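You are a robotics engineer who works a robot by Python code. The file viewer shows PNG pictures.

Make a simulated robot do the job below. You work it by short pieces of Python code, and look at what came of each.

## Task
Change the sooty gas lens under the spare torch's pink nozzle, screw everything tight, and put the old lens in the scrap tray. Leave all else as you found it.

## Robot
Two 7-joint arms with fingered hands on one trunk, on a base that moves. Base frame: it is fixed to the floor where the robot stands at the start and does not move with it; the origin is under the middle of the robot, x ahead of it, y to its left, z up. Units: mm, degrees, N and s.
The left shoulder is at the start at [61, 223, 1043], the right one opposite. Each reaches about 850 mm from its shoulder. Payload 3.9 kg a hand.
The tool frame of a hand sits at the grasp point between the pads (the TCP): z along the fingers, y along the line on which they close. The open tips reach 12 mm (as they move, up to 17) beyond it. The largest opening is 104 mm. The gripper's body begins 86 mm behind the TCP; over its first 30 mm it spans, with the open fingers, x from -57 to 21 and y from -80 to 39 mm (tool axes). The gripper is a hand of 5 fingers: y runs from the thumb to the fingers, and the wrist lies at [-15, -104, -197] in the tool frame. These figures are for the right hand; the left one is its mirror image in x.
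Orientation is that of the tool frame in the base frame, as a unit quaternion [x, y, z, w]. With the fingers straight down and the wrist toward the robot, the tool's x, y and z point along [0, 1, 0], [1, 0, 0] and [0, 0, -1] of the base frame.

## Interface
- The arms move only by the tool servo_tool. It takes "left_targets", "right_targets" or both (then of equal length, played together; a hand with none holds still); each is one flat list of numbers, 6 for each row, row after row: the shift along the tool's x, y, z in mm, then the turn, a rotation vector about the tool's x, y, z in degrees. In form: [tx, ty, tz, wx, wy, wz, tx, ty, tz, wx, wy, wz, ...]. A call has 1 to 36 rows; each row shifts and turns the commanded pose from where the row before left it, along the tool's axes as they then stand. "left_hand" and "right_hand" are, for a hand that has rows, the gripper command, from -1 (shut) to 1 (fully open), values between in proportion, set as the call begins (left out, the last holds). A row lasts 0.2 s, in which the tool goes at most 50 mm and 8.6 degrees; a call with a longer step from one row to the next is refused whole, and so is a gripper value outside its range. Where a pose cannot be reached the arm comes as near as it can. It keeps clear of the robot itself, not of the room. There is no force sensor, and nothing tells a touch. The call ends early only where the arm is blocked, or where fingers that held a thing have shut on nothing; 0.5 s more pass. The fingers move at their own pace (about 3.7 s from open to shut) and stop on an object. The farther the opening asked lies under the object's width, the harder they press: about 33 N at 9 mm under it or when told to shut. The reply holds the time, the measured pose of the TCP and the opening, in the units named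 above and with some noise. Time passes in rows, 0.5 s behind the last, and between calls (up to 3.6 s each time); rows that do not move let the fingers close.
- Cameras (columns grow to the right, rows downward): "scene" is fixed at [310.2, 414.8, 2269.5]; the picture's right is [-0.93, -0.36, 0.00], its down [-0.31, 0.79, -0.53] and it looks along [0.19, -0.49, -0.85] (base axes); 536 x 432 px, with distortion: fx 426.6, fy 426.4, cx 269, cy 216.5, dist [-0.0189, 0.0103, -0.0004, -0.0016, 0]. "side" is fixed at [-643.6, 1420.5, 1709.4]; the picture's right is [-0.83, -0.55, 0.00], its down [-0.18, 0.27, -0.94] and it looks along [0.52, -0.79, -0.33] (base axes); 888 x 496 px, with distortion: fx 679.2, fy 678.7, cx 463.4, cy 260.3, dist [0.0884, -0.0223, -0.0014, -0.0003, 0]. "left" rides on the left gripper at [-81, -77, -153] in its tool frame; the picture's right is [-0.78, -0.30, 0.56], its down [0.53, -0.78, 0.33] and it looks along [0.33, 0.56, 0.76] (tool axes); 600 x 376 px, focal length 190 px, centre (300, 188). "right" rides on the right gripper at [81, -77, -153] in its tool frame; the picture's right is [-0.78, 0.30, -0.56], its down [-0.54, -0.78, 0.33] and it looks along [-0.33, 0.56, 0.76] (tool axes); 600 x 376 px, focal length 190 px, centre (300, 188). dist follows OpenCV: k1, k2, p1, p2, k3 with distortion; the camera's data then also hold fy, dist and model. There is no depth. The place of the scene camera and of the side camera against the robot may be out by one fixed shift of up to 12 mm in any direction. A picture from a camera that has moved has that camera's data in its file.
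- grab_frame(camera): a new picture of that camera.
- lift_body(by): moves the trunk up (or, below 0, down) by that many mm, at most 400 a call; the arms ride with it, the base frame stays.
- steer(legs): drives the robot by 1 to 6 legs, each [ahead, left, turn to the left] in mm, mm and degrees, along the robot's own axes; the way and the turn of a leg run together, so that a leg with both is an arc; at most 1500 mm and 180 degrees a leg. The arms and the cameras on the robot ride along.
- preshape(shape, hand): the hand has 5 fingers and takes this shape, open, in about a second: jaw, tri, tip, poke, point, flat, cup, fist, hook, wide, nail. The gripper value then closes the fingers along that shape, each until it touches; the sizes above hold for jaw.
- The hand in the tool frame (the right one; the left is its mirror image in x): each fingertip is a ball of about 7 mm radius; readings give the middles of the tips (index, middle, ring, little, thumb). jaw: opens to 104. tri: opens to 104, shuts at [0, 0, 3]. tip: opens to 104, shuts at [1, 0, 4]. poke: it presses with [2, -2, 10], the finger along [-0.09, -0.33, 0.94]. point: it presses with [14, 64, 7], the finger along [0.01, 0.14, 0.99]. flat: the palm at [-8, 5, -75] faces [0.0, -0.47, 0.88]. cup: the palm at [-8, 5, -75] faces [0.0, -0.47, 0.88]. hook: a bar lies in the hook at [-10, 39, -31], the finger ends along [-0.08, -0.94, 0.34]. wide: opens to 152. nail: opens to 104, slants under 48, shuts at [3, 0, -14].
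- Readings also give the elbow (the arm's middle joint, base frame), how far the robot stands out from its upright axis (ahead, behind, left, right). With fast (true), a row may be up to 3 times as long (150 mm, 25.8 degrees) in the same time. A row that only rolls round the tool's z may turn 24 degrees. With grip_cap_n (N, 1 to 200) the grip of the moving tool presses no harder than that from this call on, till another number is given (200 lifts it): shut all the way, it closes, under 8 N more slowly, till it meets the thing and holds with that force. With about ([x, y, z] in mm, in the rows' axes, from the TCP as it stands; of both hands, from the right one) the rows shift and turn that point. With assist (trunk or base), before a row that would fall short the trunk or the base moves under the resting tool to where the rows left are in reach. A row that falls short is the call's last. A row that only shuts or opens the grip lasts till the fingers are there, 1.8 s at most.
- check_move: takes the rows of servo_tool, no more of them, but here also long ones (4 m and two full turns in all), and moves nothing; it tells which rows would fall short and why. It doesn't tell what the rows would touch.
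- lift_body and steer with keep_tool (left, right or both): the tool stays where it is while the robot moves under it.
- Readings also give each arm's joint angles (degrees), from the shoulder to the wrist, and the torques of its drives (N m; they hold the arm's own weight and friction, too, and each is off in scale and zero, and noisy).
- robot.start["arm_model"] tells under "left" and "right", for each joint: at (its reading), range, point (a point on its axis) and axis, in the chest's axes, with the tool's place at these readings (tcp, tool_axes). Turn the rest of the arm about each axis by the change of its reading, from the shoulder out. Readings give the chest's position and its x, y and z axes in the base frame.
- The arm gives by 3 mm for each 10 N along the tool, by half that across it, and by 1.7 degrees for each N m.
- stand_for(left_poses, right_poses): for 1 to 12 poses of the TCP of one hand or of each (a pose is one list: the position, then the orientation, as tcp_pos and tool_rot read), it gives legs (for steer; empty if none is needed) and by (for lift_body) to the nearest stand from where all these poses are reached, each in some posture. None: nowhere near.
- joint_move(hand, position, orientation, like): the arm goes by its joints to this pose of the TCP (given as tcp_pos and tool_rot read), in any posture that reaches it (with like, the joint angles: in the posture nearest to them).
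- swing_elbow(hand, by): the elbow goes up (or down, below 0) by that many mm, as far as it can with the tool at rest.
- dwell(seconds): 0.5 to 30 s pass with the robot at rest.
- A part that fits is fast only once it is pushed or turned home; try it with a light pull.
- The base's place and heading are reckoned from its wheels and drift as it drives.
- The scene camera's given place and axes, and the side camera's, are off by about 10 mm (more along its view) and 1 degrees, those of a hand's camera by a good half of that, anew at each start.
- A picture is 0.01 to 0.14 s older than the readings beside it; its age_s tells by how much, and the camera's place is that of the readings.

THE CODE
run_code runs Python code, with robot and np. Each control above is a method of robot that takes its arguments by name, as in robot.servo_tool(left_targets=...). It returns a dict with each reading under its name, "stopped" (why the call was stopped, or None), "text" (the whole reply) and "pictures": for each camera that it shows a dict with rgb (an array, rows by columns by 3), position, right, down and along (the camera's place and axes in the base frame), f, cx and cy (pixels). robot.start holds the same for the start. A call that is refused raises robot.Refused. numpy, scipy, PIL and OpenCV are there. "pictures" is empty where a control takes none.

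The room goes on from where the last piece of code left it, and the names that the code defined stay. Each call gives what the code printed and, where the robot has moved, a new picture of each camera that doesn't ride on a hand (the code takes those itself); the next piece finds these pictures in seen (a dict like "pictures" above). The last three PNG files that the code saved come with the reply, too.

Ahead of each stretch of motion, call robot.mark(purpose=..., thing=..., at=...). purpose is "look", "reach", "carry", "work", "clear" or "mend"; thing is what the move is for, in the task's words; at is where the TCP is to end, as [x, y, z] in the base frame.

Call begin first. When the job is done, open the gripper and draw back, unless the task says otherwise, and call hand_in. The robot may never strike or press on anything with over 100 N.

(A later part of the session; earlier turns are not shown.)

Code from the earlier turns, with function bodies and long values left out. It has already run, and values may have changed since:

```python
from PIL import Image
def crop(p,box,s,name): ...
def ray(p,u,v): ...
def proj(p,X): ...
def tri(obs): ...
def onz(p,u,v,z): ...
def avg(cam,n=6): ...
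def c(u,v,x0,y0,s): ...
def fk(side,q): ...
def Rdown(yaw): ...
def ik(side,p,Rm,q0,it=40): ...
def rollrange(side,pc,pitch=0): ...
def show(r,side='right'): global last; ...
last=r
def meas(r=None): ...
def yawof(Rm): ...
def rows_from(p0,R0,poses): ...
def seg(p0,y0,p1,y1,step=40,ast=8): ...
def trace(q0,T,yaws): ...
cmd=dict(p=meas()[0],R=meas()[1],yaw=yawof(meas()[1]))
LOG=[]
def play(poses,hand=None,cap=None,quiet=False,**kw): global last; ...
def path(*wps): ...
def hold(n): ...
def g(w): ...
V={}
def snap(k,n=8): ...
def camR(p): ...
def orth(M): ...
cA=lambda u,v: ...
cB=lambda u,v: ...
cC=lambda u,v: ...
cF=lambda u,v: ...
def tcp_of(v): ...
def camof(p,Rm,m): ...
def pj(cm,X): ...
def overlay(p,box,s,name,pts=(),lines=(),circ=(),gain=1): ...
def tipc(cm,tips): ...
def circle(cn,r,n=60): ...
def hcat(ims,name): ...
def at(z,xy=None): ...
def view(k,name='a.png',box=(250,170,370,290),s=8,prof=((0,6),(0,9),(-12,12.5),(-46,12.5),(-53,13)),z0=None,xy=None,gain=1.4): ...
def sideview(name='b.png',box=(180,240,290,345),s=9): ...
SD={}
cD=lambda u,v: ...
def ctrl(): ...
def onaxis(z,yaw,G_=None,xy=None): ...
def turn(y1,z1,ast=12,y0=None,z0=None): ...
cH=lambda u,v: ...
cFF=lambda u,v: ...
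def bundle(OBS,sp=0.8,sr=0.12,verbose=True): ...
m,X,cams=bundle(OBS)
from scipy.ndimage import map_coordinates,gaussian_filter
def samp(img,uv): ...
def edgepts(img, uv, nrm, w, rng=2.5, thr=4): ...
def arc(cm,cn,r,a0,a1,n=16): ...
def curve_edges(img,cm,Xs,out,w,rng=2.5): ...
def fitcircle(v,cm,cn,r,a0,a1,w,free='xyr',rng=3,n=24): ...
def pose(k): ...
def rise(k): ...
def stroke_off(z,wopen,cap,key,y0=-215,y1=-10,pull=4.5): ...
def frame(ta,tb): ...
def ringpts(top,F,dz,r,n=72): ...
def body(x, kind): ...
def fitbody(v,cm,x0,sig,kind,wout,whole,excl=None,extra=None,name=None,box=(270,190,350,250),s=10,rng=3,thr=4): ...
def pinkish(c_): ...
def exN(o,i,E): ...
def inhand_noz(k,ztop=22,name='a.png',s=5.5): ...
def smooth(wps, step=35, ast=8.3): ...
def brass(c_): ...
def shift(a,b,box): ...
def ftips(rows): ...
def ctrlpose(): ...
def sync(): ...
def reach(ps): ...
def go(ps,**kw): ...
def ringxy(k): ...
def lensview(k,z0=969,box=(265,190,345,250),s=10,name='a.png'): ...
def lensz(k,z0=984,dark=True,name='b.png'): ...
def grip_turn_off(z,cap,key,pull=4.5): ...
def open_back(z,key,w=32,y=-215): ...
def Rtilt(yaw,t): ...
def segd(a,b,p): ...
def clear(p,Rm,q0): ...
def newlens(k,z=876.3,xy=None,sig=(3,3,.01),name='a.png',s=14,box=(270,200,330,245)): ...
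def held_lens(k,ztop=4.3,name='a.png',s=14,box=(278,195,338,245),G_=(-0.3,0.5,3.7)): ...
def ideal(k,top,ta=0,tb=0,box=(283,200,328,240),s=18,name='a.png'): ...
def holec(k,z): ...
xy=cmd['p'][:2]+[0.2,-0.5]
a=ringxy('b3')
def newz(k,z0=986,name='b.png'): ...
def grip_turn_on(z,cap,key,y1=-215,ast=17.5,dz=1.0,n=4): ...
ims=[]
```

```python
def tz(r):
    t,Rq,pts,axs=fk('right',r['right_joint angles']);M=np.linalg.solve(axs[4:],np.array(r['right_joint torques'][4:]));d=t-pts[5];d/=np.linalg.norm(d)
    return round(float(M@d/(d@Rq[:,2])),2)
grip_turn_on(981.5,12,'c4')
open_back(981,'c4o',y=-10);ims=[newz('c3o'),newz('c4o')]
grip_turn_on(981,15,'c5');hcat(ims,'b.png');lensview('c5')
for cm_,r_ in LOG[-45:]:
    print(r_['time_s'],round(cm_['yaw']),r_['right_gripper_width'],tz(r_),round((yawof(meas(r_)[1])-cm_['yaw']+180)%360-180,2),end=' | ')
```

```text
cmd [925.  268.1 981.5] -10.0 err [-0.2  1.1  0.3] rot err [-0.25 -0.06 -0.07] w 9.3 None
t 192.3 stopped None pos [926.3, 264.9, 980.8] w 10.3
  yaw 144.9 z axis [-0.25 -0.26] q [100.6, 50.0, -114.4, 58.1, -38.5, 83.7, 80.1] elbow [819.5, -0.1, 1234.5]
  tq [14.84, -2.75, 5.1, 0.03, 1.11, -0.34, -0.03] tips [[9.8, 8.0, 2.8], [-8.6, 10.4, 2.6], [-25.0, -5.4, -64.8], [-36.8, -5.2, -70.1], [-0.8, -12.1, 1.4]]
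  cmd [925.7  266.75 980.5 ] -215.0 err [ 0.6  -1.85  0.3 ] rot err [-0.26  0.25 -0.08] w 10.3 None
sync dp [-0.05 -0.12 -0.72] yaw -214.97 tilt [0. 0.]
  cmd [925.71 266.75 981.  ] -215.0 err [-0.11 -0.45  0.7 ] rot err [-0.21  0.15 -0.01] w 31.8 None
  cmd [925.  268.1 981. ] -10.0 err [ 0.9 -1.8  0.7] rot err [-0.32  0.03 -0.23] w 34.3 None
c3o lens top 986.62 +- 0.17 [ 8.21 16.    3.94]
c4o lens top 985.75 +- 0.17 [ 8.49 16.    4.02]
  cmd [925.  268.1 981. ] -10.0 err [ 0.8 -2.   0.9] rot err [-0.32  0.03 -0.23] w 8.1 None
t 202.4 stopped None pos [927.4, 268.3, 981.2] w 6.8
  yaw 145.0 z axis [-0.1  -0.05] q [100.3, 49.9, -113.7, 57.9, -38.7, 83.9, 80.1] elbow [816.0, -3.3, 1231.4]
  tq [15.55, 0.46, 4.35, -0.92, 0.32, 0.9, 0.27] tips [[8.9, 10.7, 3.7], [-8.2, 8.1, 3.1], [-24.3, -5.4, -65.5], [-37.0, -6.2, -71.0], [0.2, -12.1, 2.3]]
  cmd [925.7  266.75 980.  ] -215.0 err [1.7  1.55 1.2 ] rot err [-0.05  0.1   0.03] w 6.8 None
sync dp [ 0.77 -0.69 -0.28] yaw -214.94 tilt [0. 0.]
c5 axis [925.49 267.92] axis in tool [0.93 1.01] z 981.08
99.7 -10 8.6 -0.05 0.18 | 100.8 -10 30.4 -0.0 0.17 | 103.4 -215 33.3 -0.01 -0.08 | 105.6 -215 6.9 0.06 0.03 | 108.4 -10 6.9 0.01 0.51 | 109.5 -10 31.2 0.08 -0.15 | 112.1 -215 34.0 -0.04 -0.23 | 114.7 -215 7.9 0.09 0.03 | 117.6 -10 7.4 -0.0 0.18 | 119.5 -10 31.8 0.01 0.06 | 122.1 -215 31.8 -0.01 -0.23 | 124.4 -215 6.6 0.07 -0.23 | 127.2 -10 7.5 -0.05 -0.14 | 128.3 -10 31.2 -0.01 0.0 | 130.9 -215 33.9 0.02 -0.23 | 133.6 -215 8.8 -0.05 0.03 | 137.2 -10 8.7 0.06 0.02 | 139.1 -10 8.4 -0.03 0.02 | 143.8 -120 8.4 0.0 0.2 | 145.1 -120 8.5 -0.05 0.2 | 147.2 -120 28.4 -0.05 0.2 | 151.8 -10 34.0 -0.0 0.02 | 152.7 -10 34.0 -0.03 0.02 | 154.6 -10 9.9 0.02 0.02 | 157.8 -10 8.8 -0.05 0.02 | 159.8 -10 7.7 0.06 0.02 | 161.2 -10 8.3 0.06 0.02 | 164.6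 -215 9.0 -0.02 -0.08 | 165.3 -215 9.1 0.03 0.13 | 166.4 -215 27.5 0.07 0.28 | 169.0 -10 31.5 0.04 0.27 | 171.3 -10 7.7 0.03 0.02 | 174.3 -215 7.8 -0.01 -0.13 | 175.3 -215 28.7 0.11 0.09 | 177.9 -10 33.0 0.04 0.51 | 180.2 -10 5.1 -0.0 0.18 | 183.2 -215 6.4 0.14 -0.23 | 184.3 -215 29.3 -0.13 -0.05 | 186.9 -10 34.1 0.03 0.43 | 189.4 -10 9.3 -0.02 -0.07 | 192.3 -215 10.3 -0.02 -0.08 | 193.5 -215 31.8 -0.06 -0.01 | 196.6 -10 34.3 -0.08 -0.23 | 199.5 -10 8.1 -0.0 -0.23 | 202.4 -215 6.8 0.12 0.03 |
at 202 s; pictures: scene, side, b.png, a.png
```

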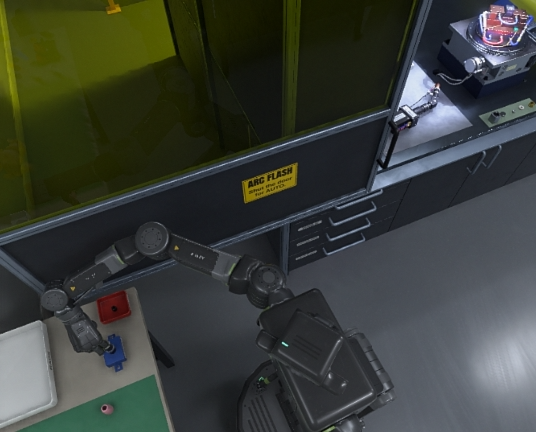

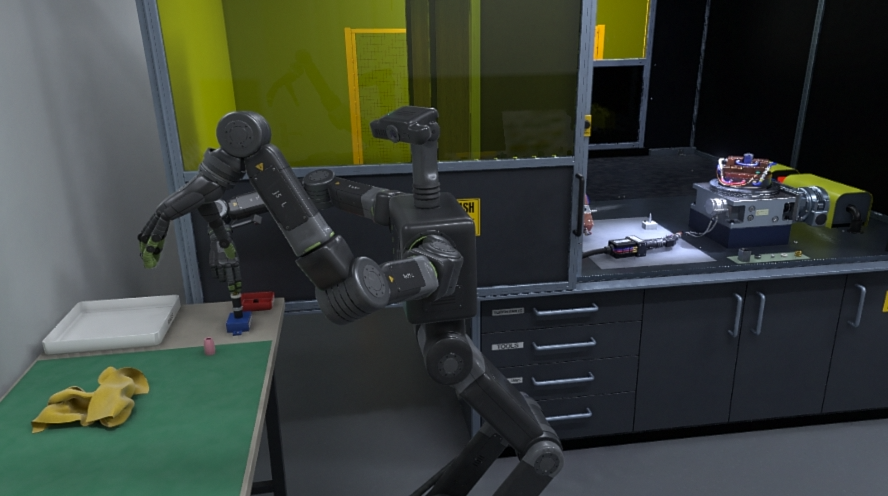

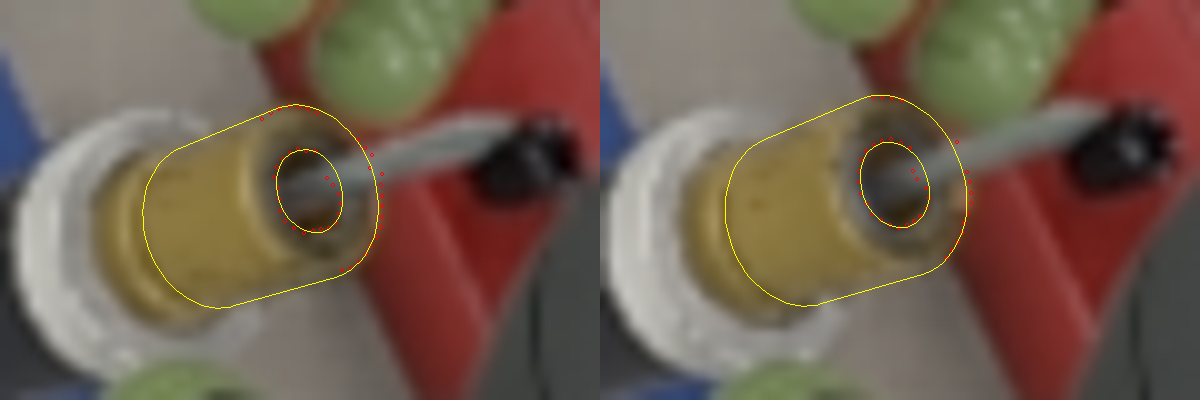

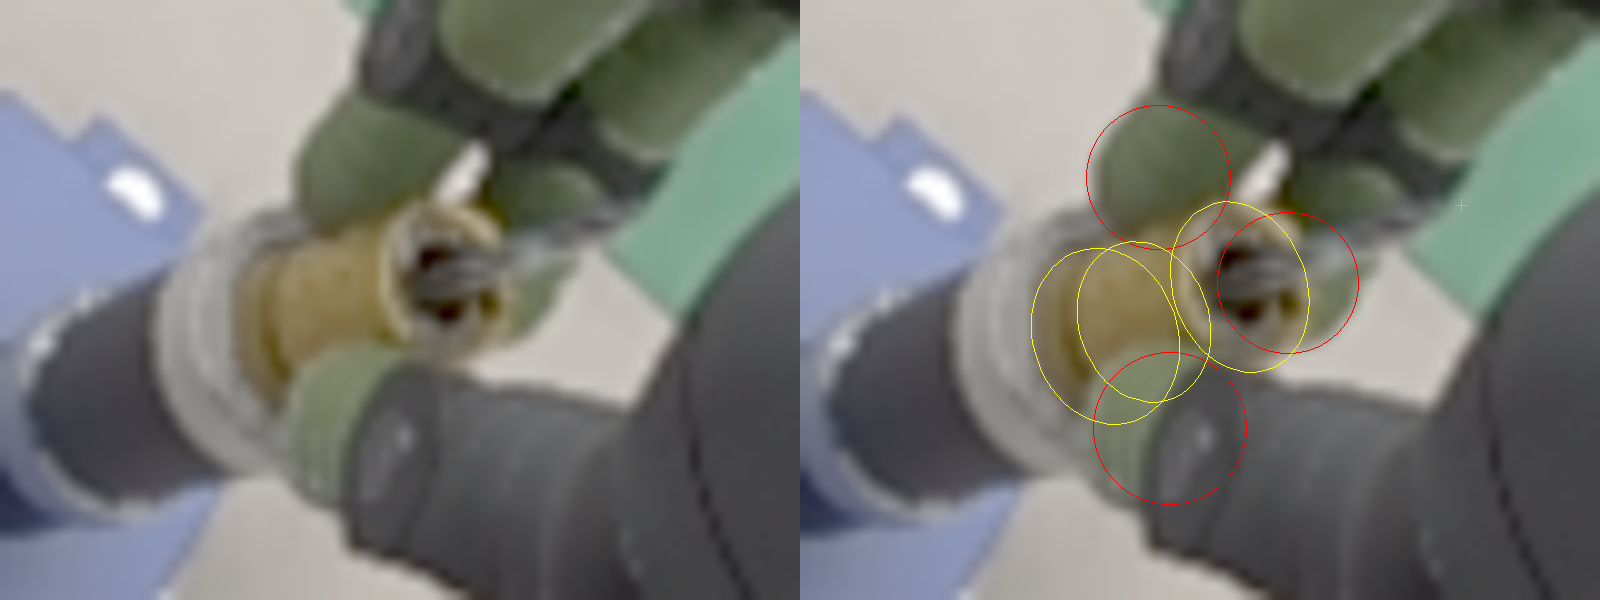

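```python
open_back(981,'c5o',y=-10);ims=[newz('c4o'),newz('c5o')];hcat(ims,'b.png')
play([(onaxis(981,-10),Rdown(-10))]*5,hand=-1,cap=22,quiet=True);print('tz',tz(last));snap('c60')
ks=['c60'];hi=0
for y in(-60,-95,-130,-165,-200):
    r=go(turn(y,980.6,9));snap('c6_%d'%-y);ks.append('c6_%d'%-y);print('==== yaw',y,'tz',tz(r))
    if r['stopped']:break
    if tz(r)>0.18:hi+=1
    if hi>=2 or tz(r)>0.5:break
hcat([overlay(V[k],(283,195,333,245),6,'a.png',gain=1.5) for k in ks],'a.png');sync()
```

```text
cmd [925.71 266.75 981.  ] -214.9 err [0.49 0.35 1.1 ] rot err [-0.26 -0.    0.07] w 31.5 None
  cmd [925.  268.1 981. ] -10.0 err [-0.4 -2.5  1. ] rot err [ 0.07 -0.09  0.02] w 31.5 None
c4o lens top 985.75 +- 0.17 [ 8.49 16.    4.02]
c5o lens top 985.34 +- 0.19 [ 8.41 16.    4.1 ]
  cmd [925.  268.1 981. ] -10.0 err [-0.5 -2.6  1.1] rot err [-0.01 -0.16 -0.14] w 5.3 None
tz 0.04
t 212.2 stopped None pos [924.9, 267.6, 981.4] w 4.3
  yaw -60.1 z axis [-0.11 -0.03] q [106.5, 38.0, -119.5, 81.6, -95.9, 102.9, -35.5] elbow [807.7, 64.6, 1261.4]
  tq [17.08, -2.5, 5.0, -2.1, -0.97, 0.33, 0.15] tips [[9.5, 10.4, 5.0], [-10.6, 7.1, 2.6], [-25.2, -5.3, -66.0], [-37.2, -6.5, -70.4], [-0.7, -10.9, 2.2]]
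  cmd [925.63 268.27 980.6 ] -60.0 err [-0.73 -0.67  0.8 ] rot err [-0.03  0.11 -0.09] w 4.3 None
==== yaw -60 tz -0.0
t 213.6 stopped None pos [925.2, 269.2, 980.2] w 4.3
  yaw -94.9 z axis [-0.25 -0.45] q [102.6, 31.2, -119.5, 61.1, -79.1, 110.9, -15.7] elbow [798.9, 102.9, 1250.6]
  tq [18.97, -1.12, 4.04, -1.7, -0.19, 0.55, 0.2] tips [[8.0, 9.8, 3.9], [-9.7, 5.8, 3.4], [-25.2, -5.3, -66.0], [-37.2, -6.5, -70.4], [-6.1, -9.1, 2.4]]
  cmd [926.05 268.05 980.6 ] -95.0 err [-0.85  1.15 -0.4 ] rot err [-0.45  0.25  0.07] w 4.3 None
==== yaw -95 tz 0.19
t 214.9 stopped None pos [922.8, 271.0, 979.3] w 2.6
  yaw -129.9 z axis [-0.11  0.04] q [98.3, 28.6, -117.9, 43.3, -63.3, 115.0, 6.5] elbow [798.3, 118.7, 1232.1]
  tq [19.38, 2.87, 1.58, -3.29, -1.67, 0.61, 0.3] tips [[11.9, 8.9, 4.4], [-12.7, 2.0, 1.0], [-25.2, -5.3, -66.0], [-37.2, -6.5, -70.4], [-7.4, -6.4, 0.0]]
  cmd [926.27 267.64 980.6 ] -130.0 err [-3.47  3.36 -1.3 ] rot err [0.04 0.11 0.12] w 2.6 None
==== yaw -130 tz -0.01
t 216.3 stopped None pos [925.1, 271.4, 980.2] w 1.2
  yaw -164.9 z axis [-0.23 -0.11] q [95.6, 32.3, -112.4, 36.6, -51.0, 112.4, 34.8] elbow [801.2, 99.3, 1220.1]
  tq [18.32, 3.08, 1.9, -2.75, -1.04, 1.3, 0.31] tips [[12.2, 7.0, 3.9], [-13.6, 3.2, 1.9], [-25.2, -5.3, -66.0], [-37.2, -6.5, -70.4], [-9.2, -3.9, 0.2]]
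  cmd [926.21 267.17 980.6 ] -165.0 err [-1.11  4.23 -0.4 ] rot err [-0.11  0.23  0.11] w 1.2 None
==== yaw -165 tz 0.03
t 217.7 stopped None pos [920.6, 267.8, 981.9] w 0.0
  yaw 160.2 z axis [-0.47 -0.33] q [98.2, 44.1, -112.6, 50.1, -40.1, 94.7, 67.2] elbow [814.7, 35.6, 1226.5]
  tq [17.41, 1.64, 4.21, -4.6, -1.0, -0.94, -0.19] tips [[5.7, 3.8, 3.2], [-6.0, 8.3, 4.4], [-25.2, -5.3, -66.0], [-37.2, -6.5, -70.4], [-9.8, 5.9, -2.6]]
  cmd [925.89 266.82 980.6 ] -200.0 err [-5.29  0.98  1.3 ] rot err [-0.33  0.47  0.21] w 0.0 None
==== yaw -200 tz -0.03
sync dp [-0.29 -0.87  0.32] yaw -200.02 tilt [ 0.01 -0.  ]
at 218 s; pictures: scene, side, b.png, a.png
```

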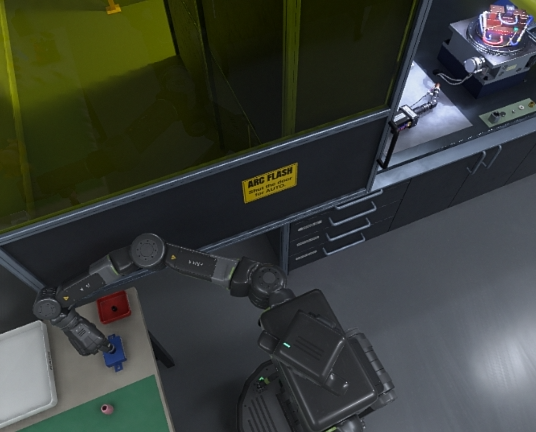

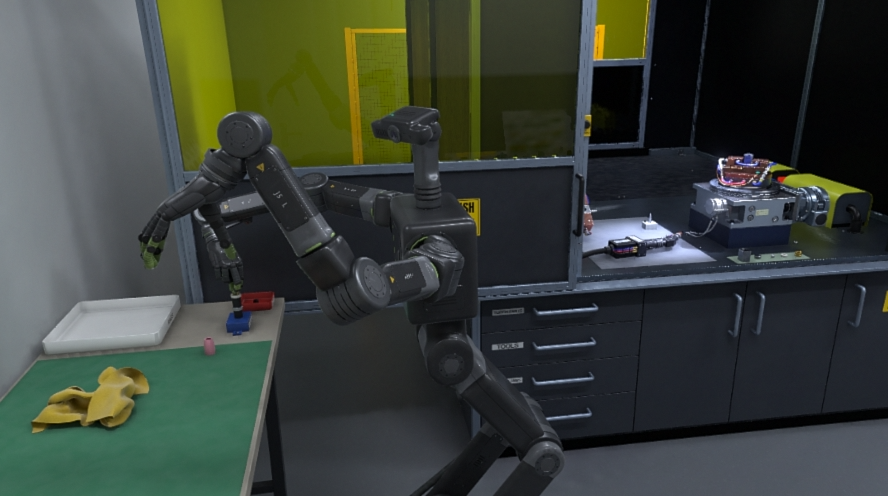

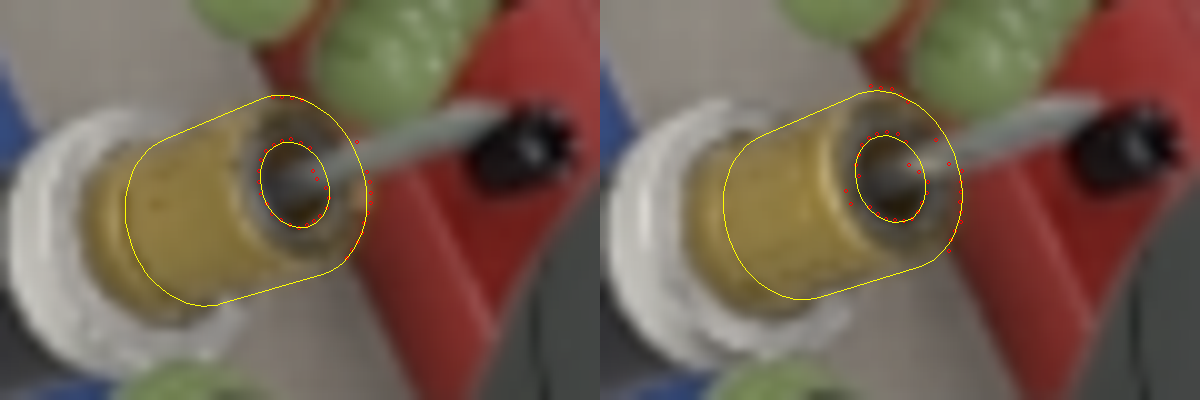

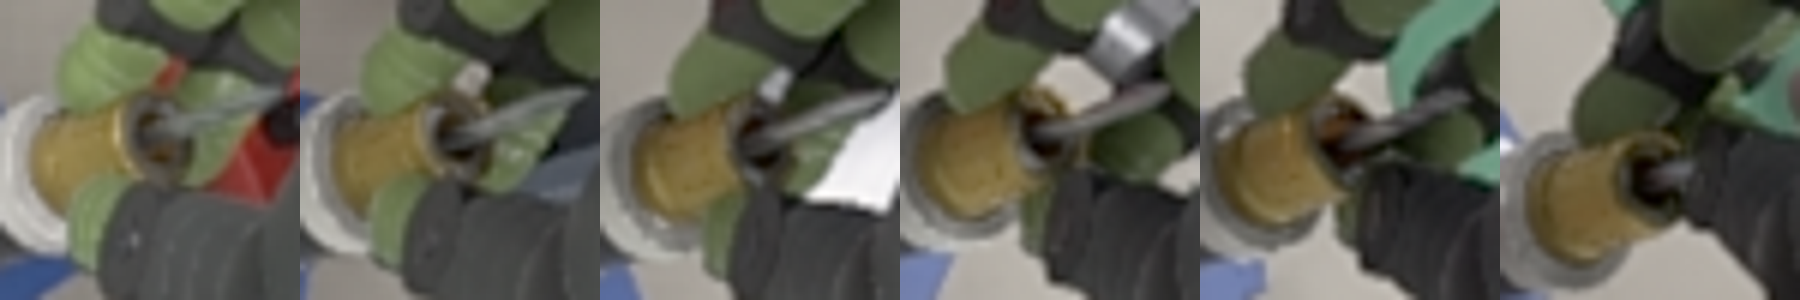

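```python
k='c6_200';p,Rm=pose(k);print(p,Rm.T@(at(p[2])-p),last['right_fingertips'])
lensview(k,box=(260,180,360,265),s=8)
SD['c6']=sideview('b.png',box=(205,255,275,325),s=12)
```

```text
[919.79 268.2  981.11] [-1.27 -5.61 -0.05] [[5.7, 3.8, 3.2], [-6.0, 8.3, 4.4], [-25.2, -5.3, -66.0], [-37.2, -6.5, -70.4], [-9.8, 5.9, -2.6]]
c6_200 axis [924.98 266.79] axis in tool [-0.43 -5.36] z 981.11
at 218 s; pictures: a.png, b.png
```

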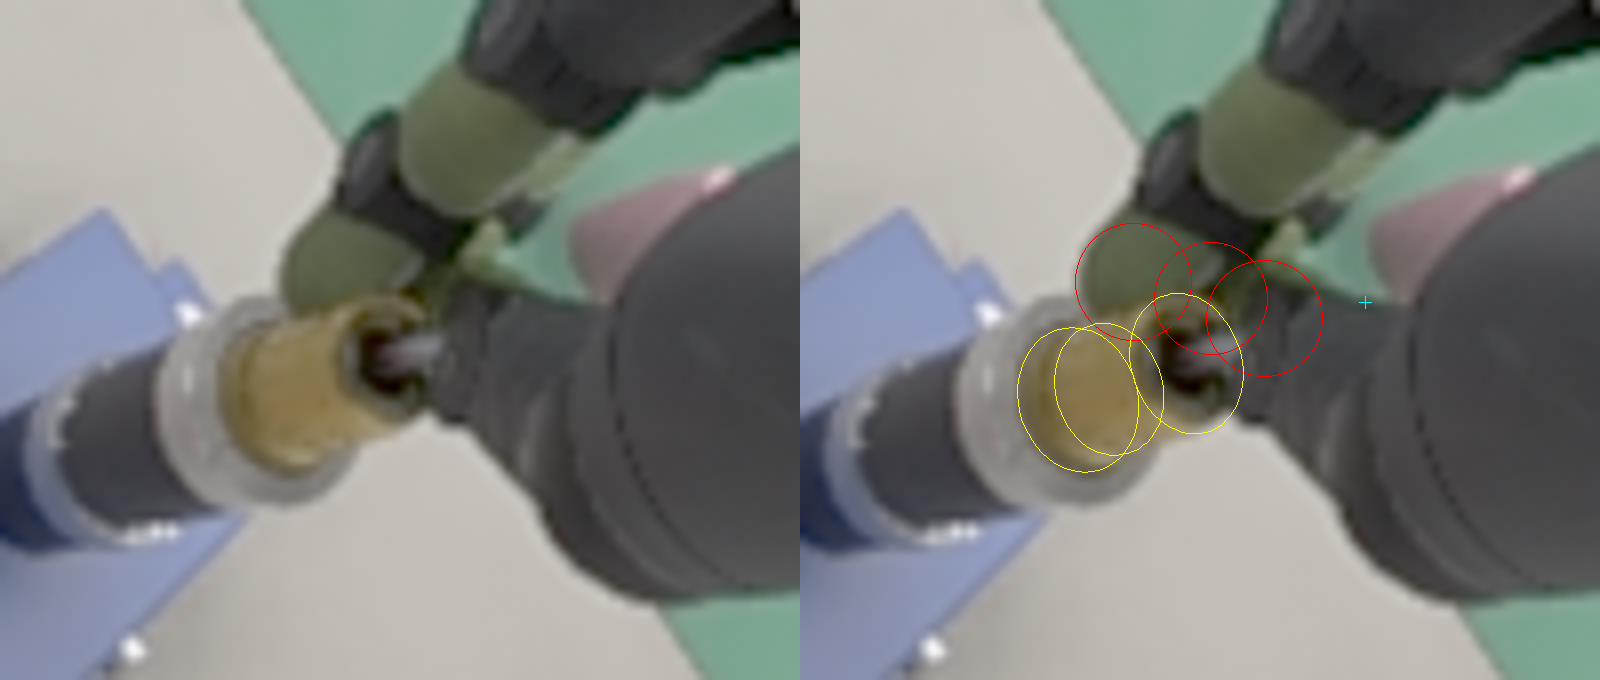

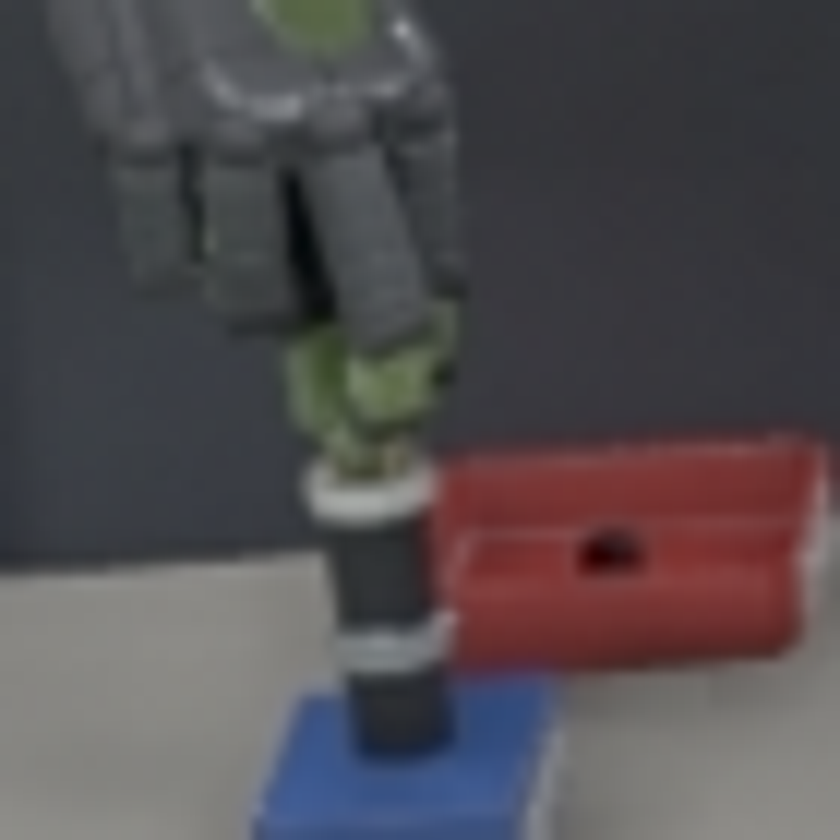

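```python
robot.mark(purpose='mend',thing='new gas lens',at=[926,267,981])
p0=cmd['p'].copy();Rm=Rdown(-200)
offs=[(-2,5.4,0),(-6,6.5,0),(-10,6.5,0),(-13.5,6,0),(-14,5,0),(-14,4,0),(-14,3,0),(-14,2,0)]
r=go([(p0+Rm@np.array(o,float),Rm) for o in offs],hand=g(36));snap('d0');sync()
lensview('d0',box=(250,180,350,265),s=8)
```

```text
t 219.7 stopped None pos [929.5, 280.4, 979.9] w 36.2
  yaw 160.0 z axis [-0.19 -0.13] q [97.2, 41.2, -112.0, 45.2, -39.9, 95.9, 66.1] elbow [815.2, 51.8, 1221.5]
  tq [17.31, -1.62, 4.33, -1.73, 0.72, 0.4, 0.06] tips [[8.4, 25.2, 3.3], [-8.1, 25.2, 3.6], [-25.1, -7.2, -55.1], [-37.1, -8.9, -61.3], [0.0, -25.6, 3.2]]
  cmd [928.51 279.79 980.92] -200.0 err [ 0.99  0.61 -1.02] rot err [-0.13  0.19 -0.04] w 36.2 None
sync dp [ 0.29 -0.22  0.02] yaw -199.99 tilt [0. 0.]
d0 axis [925.53 267.15] axis in tool [13.07 -1.03] z 979.8
at 220 s; pictures: scene, side, a.png
```

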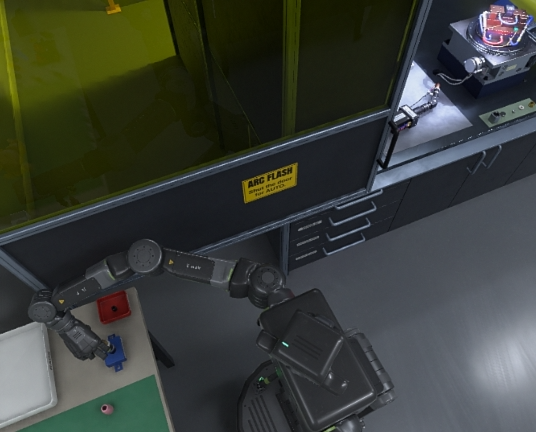

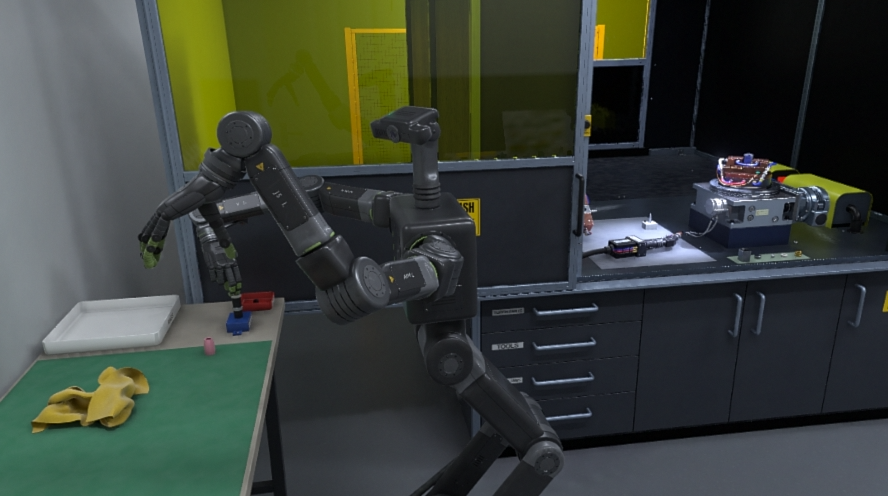

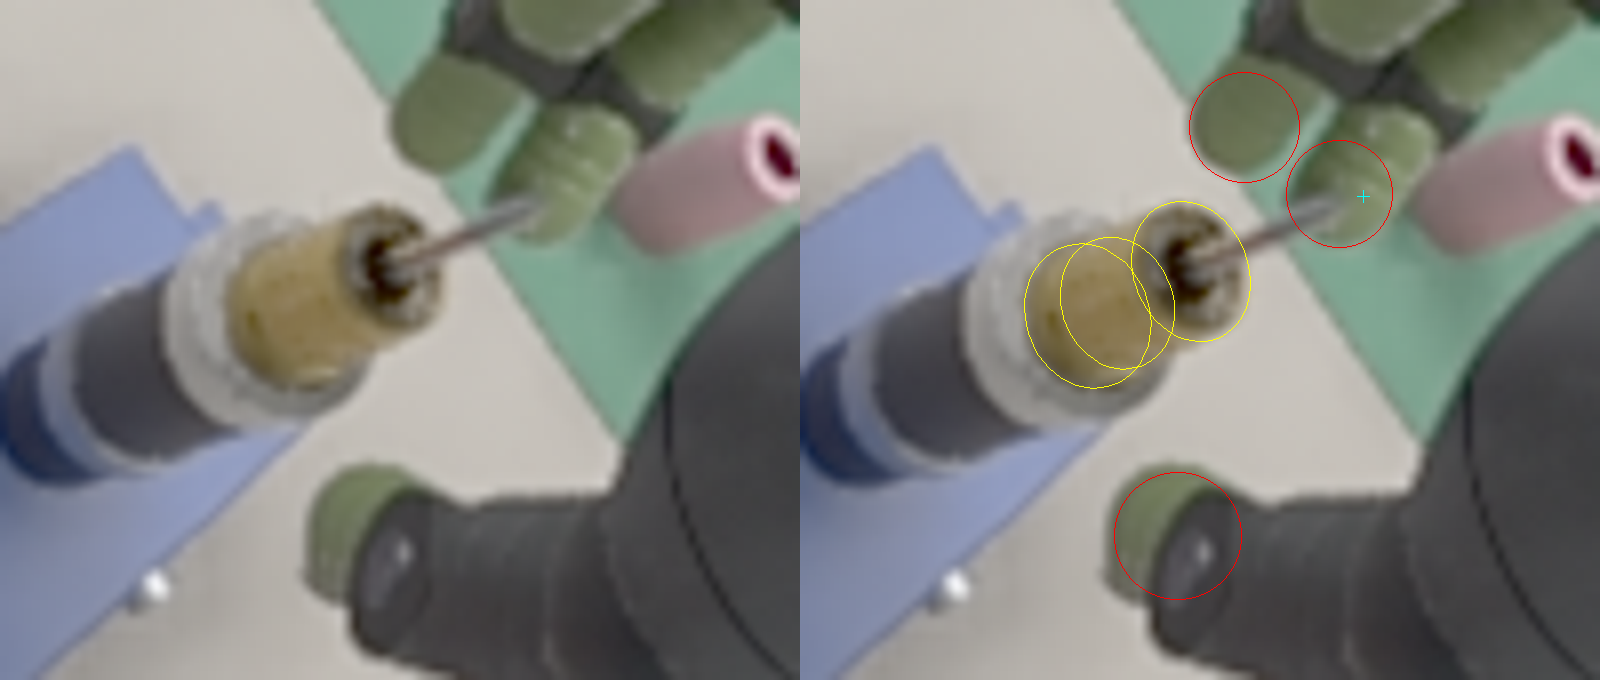

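```python
G=np.array([-1.3,0.7,0])
robot.mark(purpose='mend',thing='new gas lens',at=[925,269,981])
r=go(seg(cmd['p'],-200,onaxis(981,-184),-184,8)+turn(-10,981,20,y0=-184,z0=981),hand=g(32));snap('d1',12);sync()
hcat([newz('c4o'),newz('c5o'),newz('d1')],'b.png');lensview('d1')
def unwrap(k,ztop=985):
    cm=camof(*pose(k),m);a=ringxy(k);d=cm['position'][:2]-a;b=np.degrees(np.arctan2(d[1],d[0]))
    ang=np.arange(-140,200,1.);zz=np.arange(-2,-15,-.14)
    A,Z=np.meshgrid(np.radians(ang),zz);Pw=np.stack([a[0]+8*np.cos(A),a[1]+8*np.sin(A),ztop+Z],-1)
    t=samp(V[k]['rgb'],pj(cm,Pw))[...,:2].mean(-1);t=t/gaussian_filter(t,(14,10))-1
    t[:,np.abs((ang-b+180)%360-180)>65]=0
    return np.clip(128+t*1500,0,255)
Image.fromarray(np.vstack([np.vstack([unwrap(k),np.zeros((3,340))]) for k in('c5o','c60','c6_60','c6_95','c6_130','c6_165','c6_200','d0','d1')]).astype(np.uint8)).resize((612,1555)).save('c.png')
```

```text
t 222.4 stopped None pos [924.0, 271.7, 981.8] w 30.9
  yaw -9.6 z axis [ 0.07 -0.09] q [113.3, 50.8, -124.3, 103.5, -116.7, 81.7, -69.2] elbow [808.0, -13.3, 1276.1]
  tq [13.71, -3.37, 6.09, -1.21, -0.65, 0.25, 0.13] tips [[8.5, 23.4, 4.9], [-9.4, 23.4, 4.2], [-25.1, -7.2, -55.1], [-35.6, -8.1, -61.5], [-0.5, -24.8, 3.5]]
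  cmd [925.04 268.9  981.  ] -10.0 err [-1.04  2.8   0.8 ] rot err [-0.09 -0.07  0.43] w 30.9 None
sync dp [0.01 0.16 0.2 ] yaw -10.03 tilt [0. 0.]
c4o lens top 985.75 +- 0.17 [ 8.49 16.    4.02]
c5o lens top 985.34 +- 0.19 [ 8.41 16.    4.1 ]
d1 lens top 984.73 +- 0.17 [ 8.09 16.    4.02]
d1 axis [925.45 268.81] axis in tool [-2.33  1.78] z 980.98
at 222 s; pictures: scene, side, b.png, a.png, c.png
```

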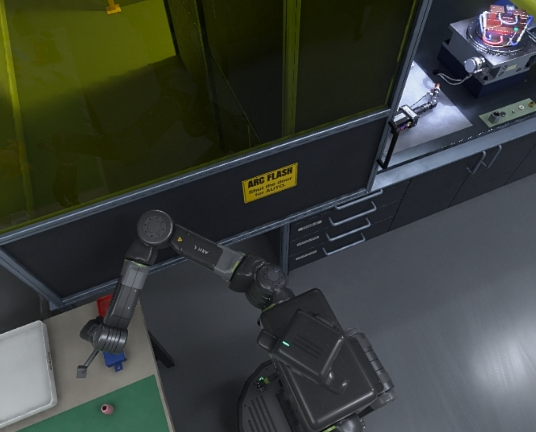

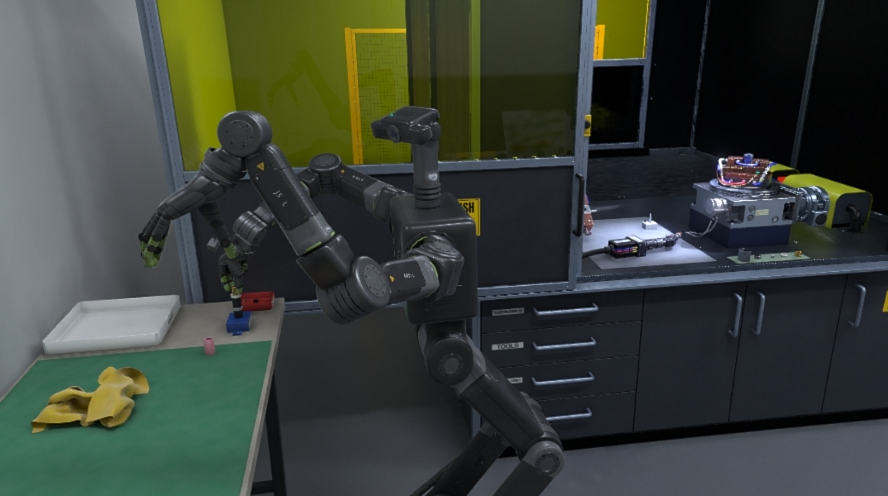

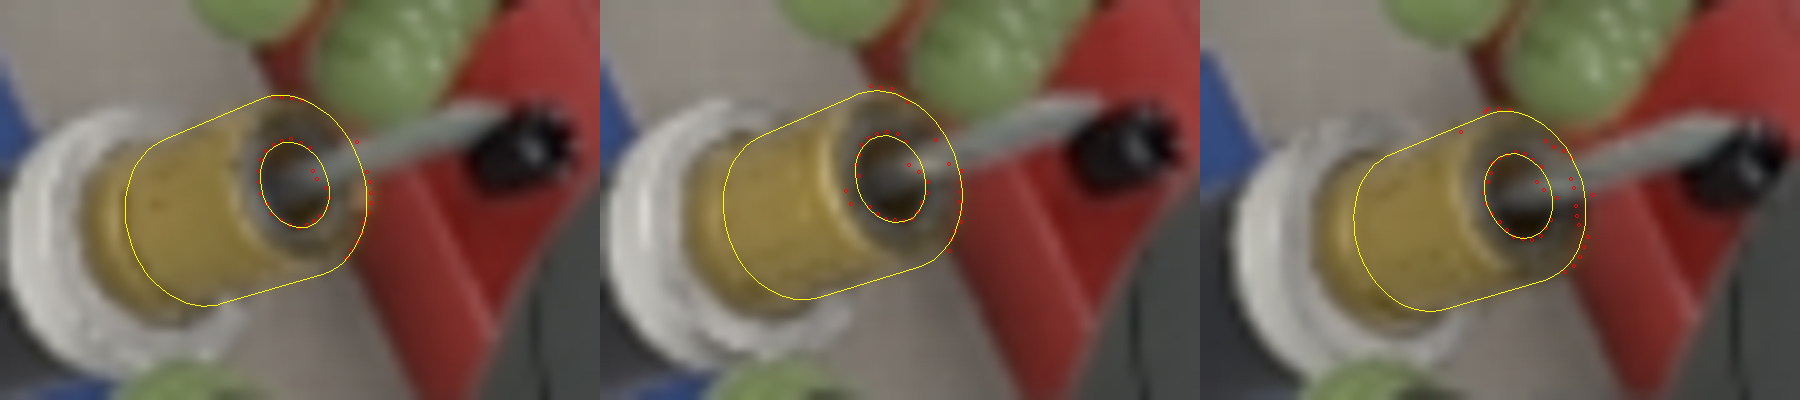

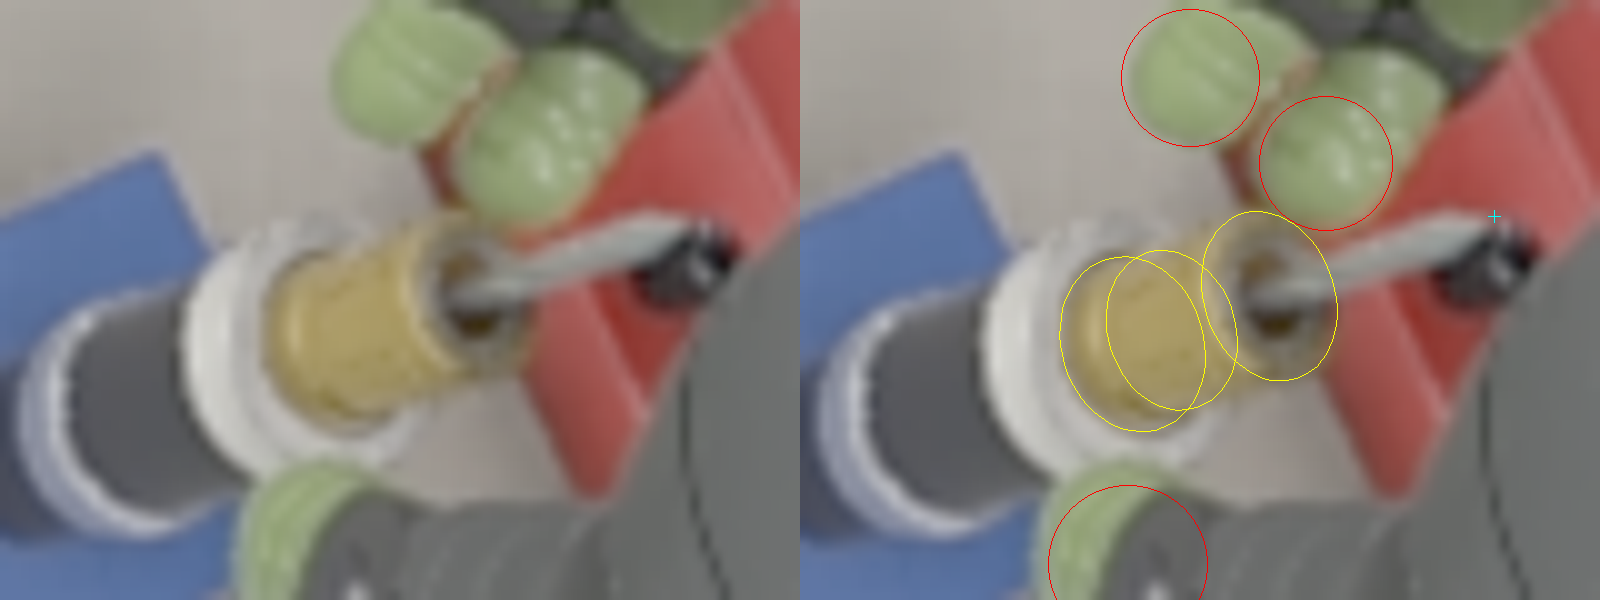

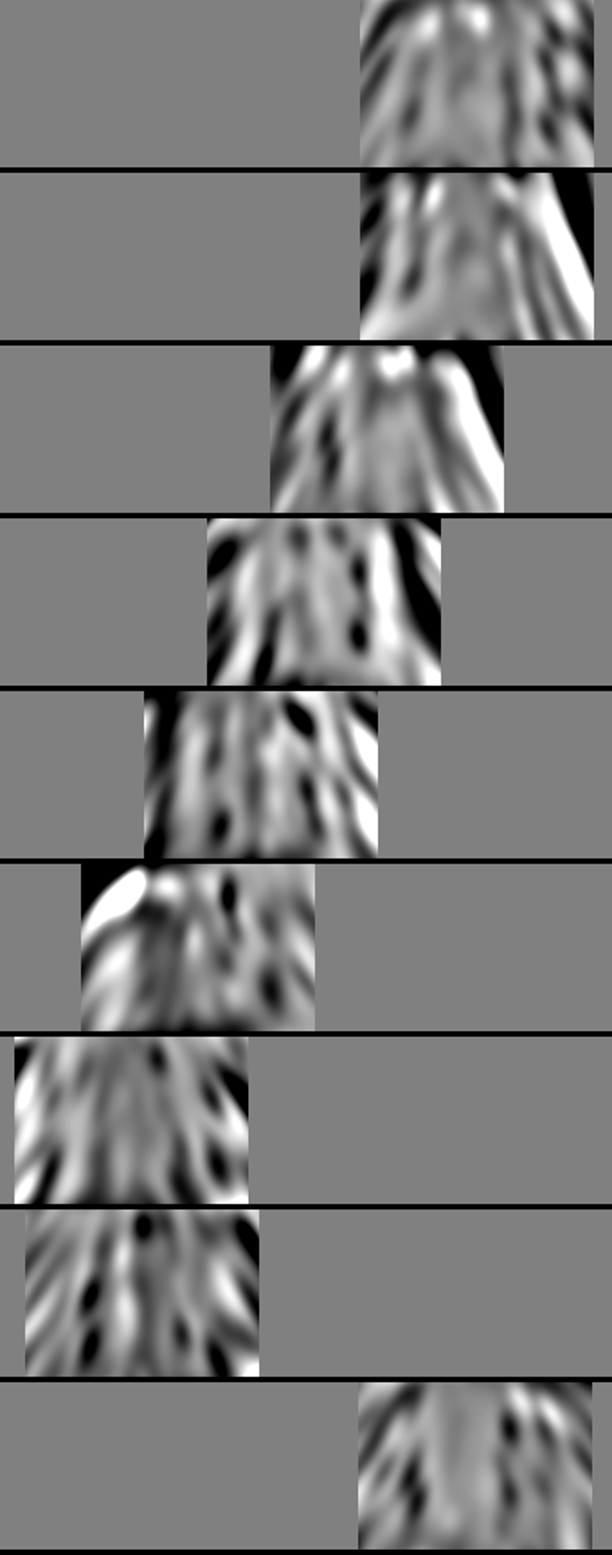

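```python
robot.mark(purpose='work',thing='new gas lens',at=[925,268,981])
G=np.array([-0.8,0.6,0])
r=play([(onaxis(981,-10),Rdown(-10))]*6,hand=-1,cap=18);print('tz',tz(last));snap('e0',12)
r=go(turn(-30,981,7));snap('e1',12);print('tz',tz(r))
hcat([overlay(V[k],(283,195,333,245),11,'a.png',gain=1.5) for k in('d1','e0','e1')],'a.png')
```

```text
t 224.8 stopped None pos [925.1, 270.1, 980.2] w 6.0
  yaw -9.8 z axis [ 0.16 -0.01] q [113.2, 51.1, -124.4, 103.7, -116.9, 81.6, -68.9] elbow [808.8, -16.1, 1275.5]
  tq [14.64, -2.64, 5.41, -0.81, -0.69, 0.98, 0.02] tips [[8.9, 5.8, 5.2], [-10.1, 10.7, 3.5], [-24.3, -6.0, -63.1], [-36.5, -7.1, -69.0], [0.7, -11.7, 2.3]]
  cmd [925.05 268.39 981.  ] -10.0 err [ 0.05  1.71 -0.8 ] rot err [-0.01 -0.16  0.18] w 6.0 None
tz 0.06
t 225.8 stopped None pos [926.1, 270.6, 979.4] w 5.6
  yaw -29.8 z axis [0.4  0.23] q [110.5, 45.2, -122.1, 96.6, -109.5, 91.5, -54.1] elbow [807.9, 19.3, 1273.9]
  tq [14.82, -1.49, 5.07, -0.88, -0.22, 1.35, -0.06] tips [[8.5, 3.6, 3.4], [-10.0, 11.9, 3.8], [-24.9, -3.7, -65.1], [-36.2, -4.9, -71.2], [-0.4, -10.8, 2.4]]
  cmd [925.38 268.49 981.  ] -30.0 err [ 0.72  2.11 -1.6 ] rot err [ 0.23 -0.4   0.16] w 5.6 None
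tz 0.03
at 226 s; pictures: scene, side, a.png
```

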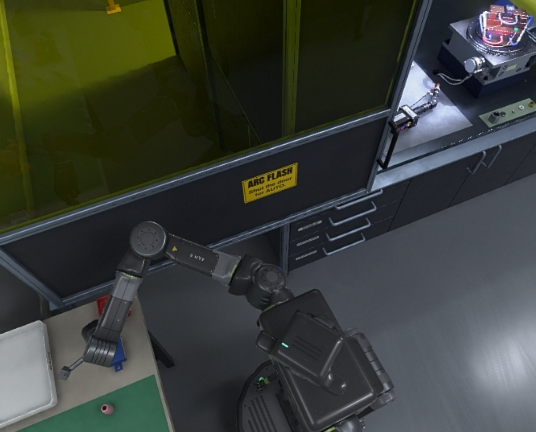

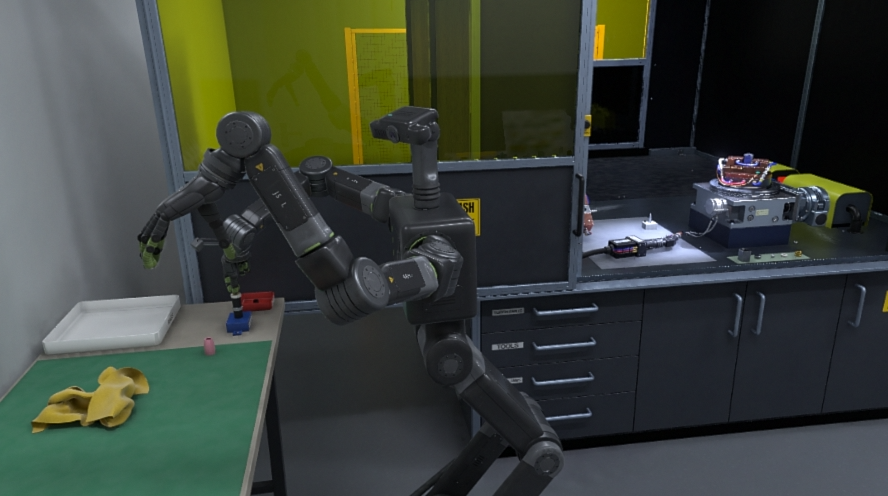

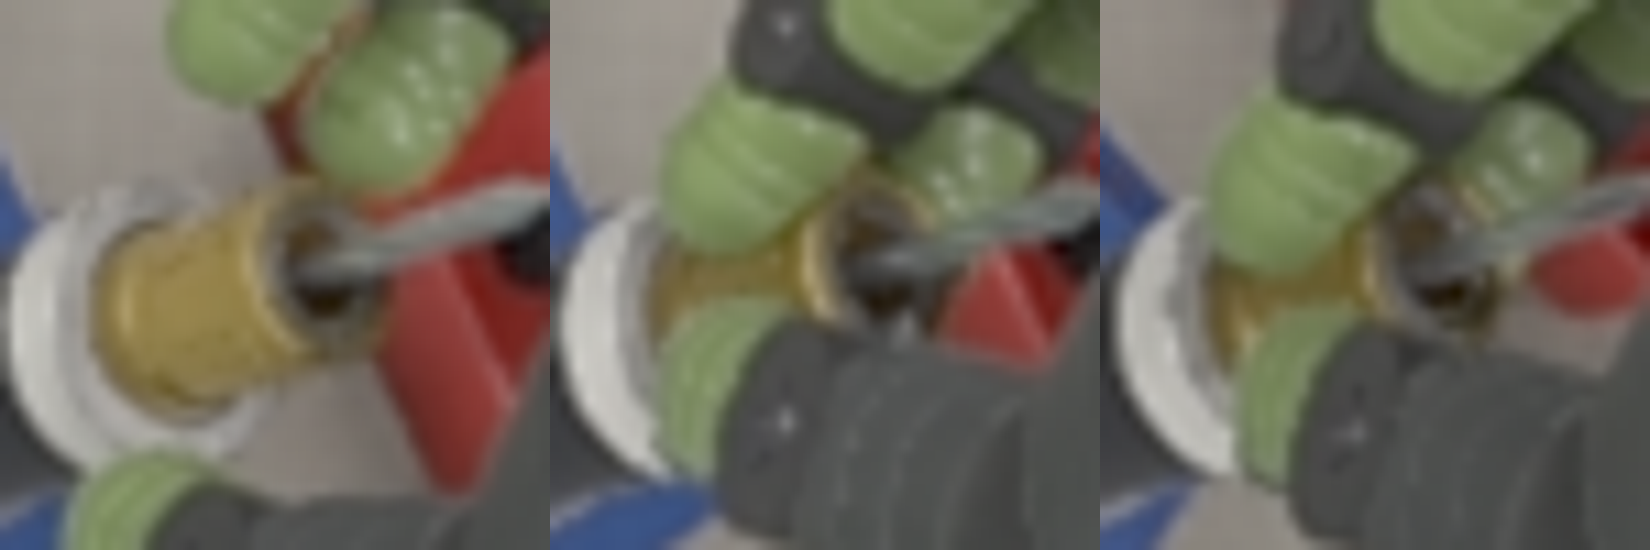

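```python
r=go(turn(-50,981,7));snap('e2',12);print('tz',tz(r))
hcat([overlay(V[k],(283,195,333,245),11,'a.png',gain=1.5) for k in('e0','e1','e2')],'a.png')
def tipang(k):
    p,Rm=pose(k);a=(Rm.T@(at(p[2],ringxy(k))-p))[:2];d=V[k]['tips'][[0,1,4],:2]-a
    an=np.degrees(np.arctan2(d[:,1],d[:,0]));print(k,'yaw',round(yawof(Rm)),'axis',a,'ang',an,'mean',an.mean().round(1),'rad',np.linalg.norm(d,axis=1))
for k in('U','W1','W20','W2','c20','c2','c30','c3','c40','c4','c50','c5','c60','c6_60','c6_95','c6_130','c6_165','e0','e1','e2'):tipang(k)
```

```text
t 226.8 stopped None pos [925.7, 271.2, 980.8] w 5.3
  yaw -49.7 z axis [-0.15  0.07] q [107.5, 40.4, -119.6, 87.0, -100.9, 99.6, -41.8] elbow [806.6, 47.7, 1267.4]
  tq [14.83, -0.23, 3.55, -0.17, 0.44, 2.23, -0.05] tips [[8.4, 2.4, 2.4], [-8.8, 13.3, 3.9], [-24.9, -3.7, -65.1], [-36.2, -4.9, -71.2], [-3.5, -9.9, 1.0]]
  cmd [925.73 268.47 981.  ] -50.0 err [-0.03  2.73 -0.2 ] rot err [0.07 0.15 0.35] w 5.3 None
tz 0.16
U yaw 145 axis [0.63 0.19] ang [ 46.9  136.84 -92.81] mean 30.3 rad [11.38 13.61 12.81]
W1 yaw -10 axis [0.29 1.02] ang [ 37.9  138.49 -98.3 ] mean 26.0 rad [12.18 12.8  13.76]
W20 yaw 145 axis [-1.14  0.71] ang [ 40.85 130.77 -80.82] mean 30.3 rad [13.13 11.74 13.38]
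W2 yaw -10 axis [-0.04  0.99] ang [ 42.6  135.48 -85.58] mean 30.8 rad [12.28 12.29 13.53]
c20 yaw -10 axis [-0.39  1.21] ang [ 41.19 138.2  -88.78] mean 30.2 rad [12.74 12.89 13.61]
c2 yaw 145 axis [-1.31  1.54] ang [ 31.26 130.59 -87.95] mean 24.6 rad [12.06 11.67 14.25]
c30 yaw -10 axis [0.46 0.69] ang [ 41.34 137.66 -88.97] mean 30.0 rad [12.58 12.93 13.59]
c3 yaw 145 axis [0.34 0.66] ang [ 45.59 137.2  -98.45] mean 28.1 rad [12.38 12.86 13.2 ]
c40 yaw -10 axis [-1.39  1.5 ] ang [ 43.13 128.09 -86.1 ] mean 28.4 rad [12.73 11.69 14.53]
c4 yaw 145 axis [-1.37  1.76] ang [ 29.2  129.92 -87.65] mean 23.8 rad [12.8  11.27 13.87]
c50 yaw -10 axis [1.47 0.99] ang [ 52.59 143.62 -95.54] mean 33.6 rad [12.23 13.   13.15]
c5 yaw 145 axis [0.93 1.01] ang [ 50.58 142.17 -93.21] mean 33.2 rad [12.55 11.56 13.13]
c60 yaw -10 axis [1.41 1.5 ] ang [ 44.69 148.68 -99.58] mean 31.3 rad [12.65 12.3  12.07]
c6_60 yaw -60 axis [1.41 1.36] ang [ 48.15 154.46 -99.75] mean 34.3 rad [12.13 13.31 12.44]
c6_95 yaw -95 axis [1.08 0.2 ] ang [  54.23  152.55 -127.68] mean 26.4 rad [11.83 12.15 11.75]
c6_130 yaw -130 axis [ 4.56 -0.26] ang [  51.27  172.54 -152.81] mean 23.7 rad [11.74 17.4  13.44]
c6_165 yaw -165 axis [ 3.94 -1.11] ang [  44.49  166.18 -168.03] mean 14.2 rad [11.58 18.06 13.43]
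e0 yaw -10 axis [-2.25  1.26] ang [ 22.13 129.75 -77.17] mean 24.9 rad [12.04 12.27 13.3 ]
e1 yaw -30 axis [-2.73  2.13] ang [  7.46 126.64 -79.78] mean 18.1 rad [11.33 12.18 13.14]
e2 yaw -50 axis [-2.95  3.07] ang [ -3.39 119.78 -92.44] mean 8.0 rad [11.37 11.78 12.98]
at 227 s; pictures: scene, side, a.png
```

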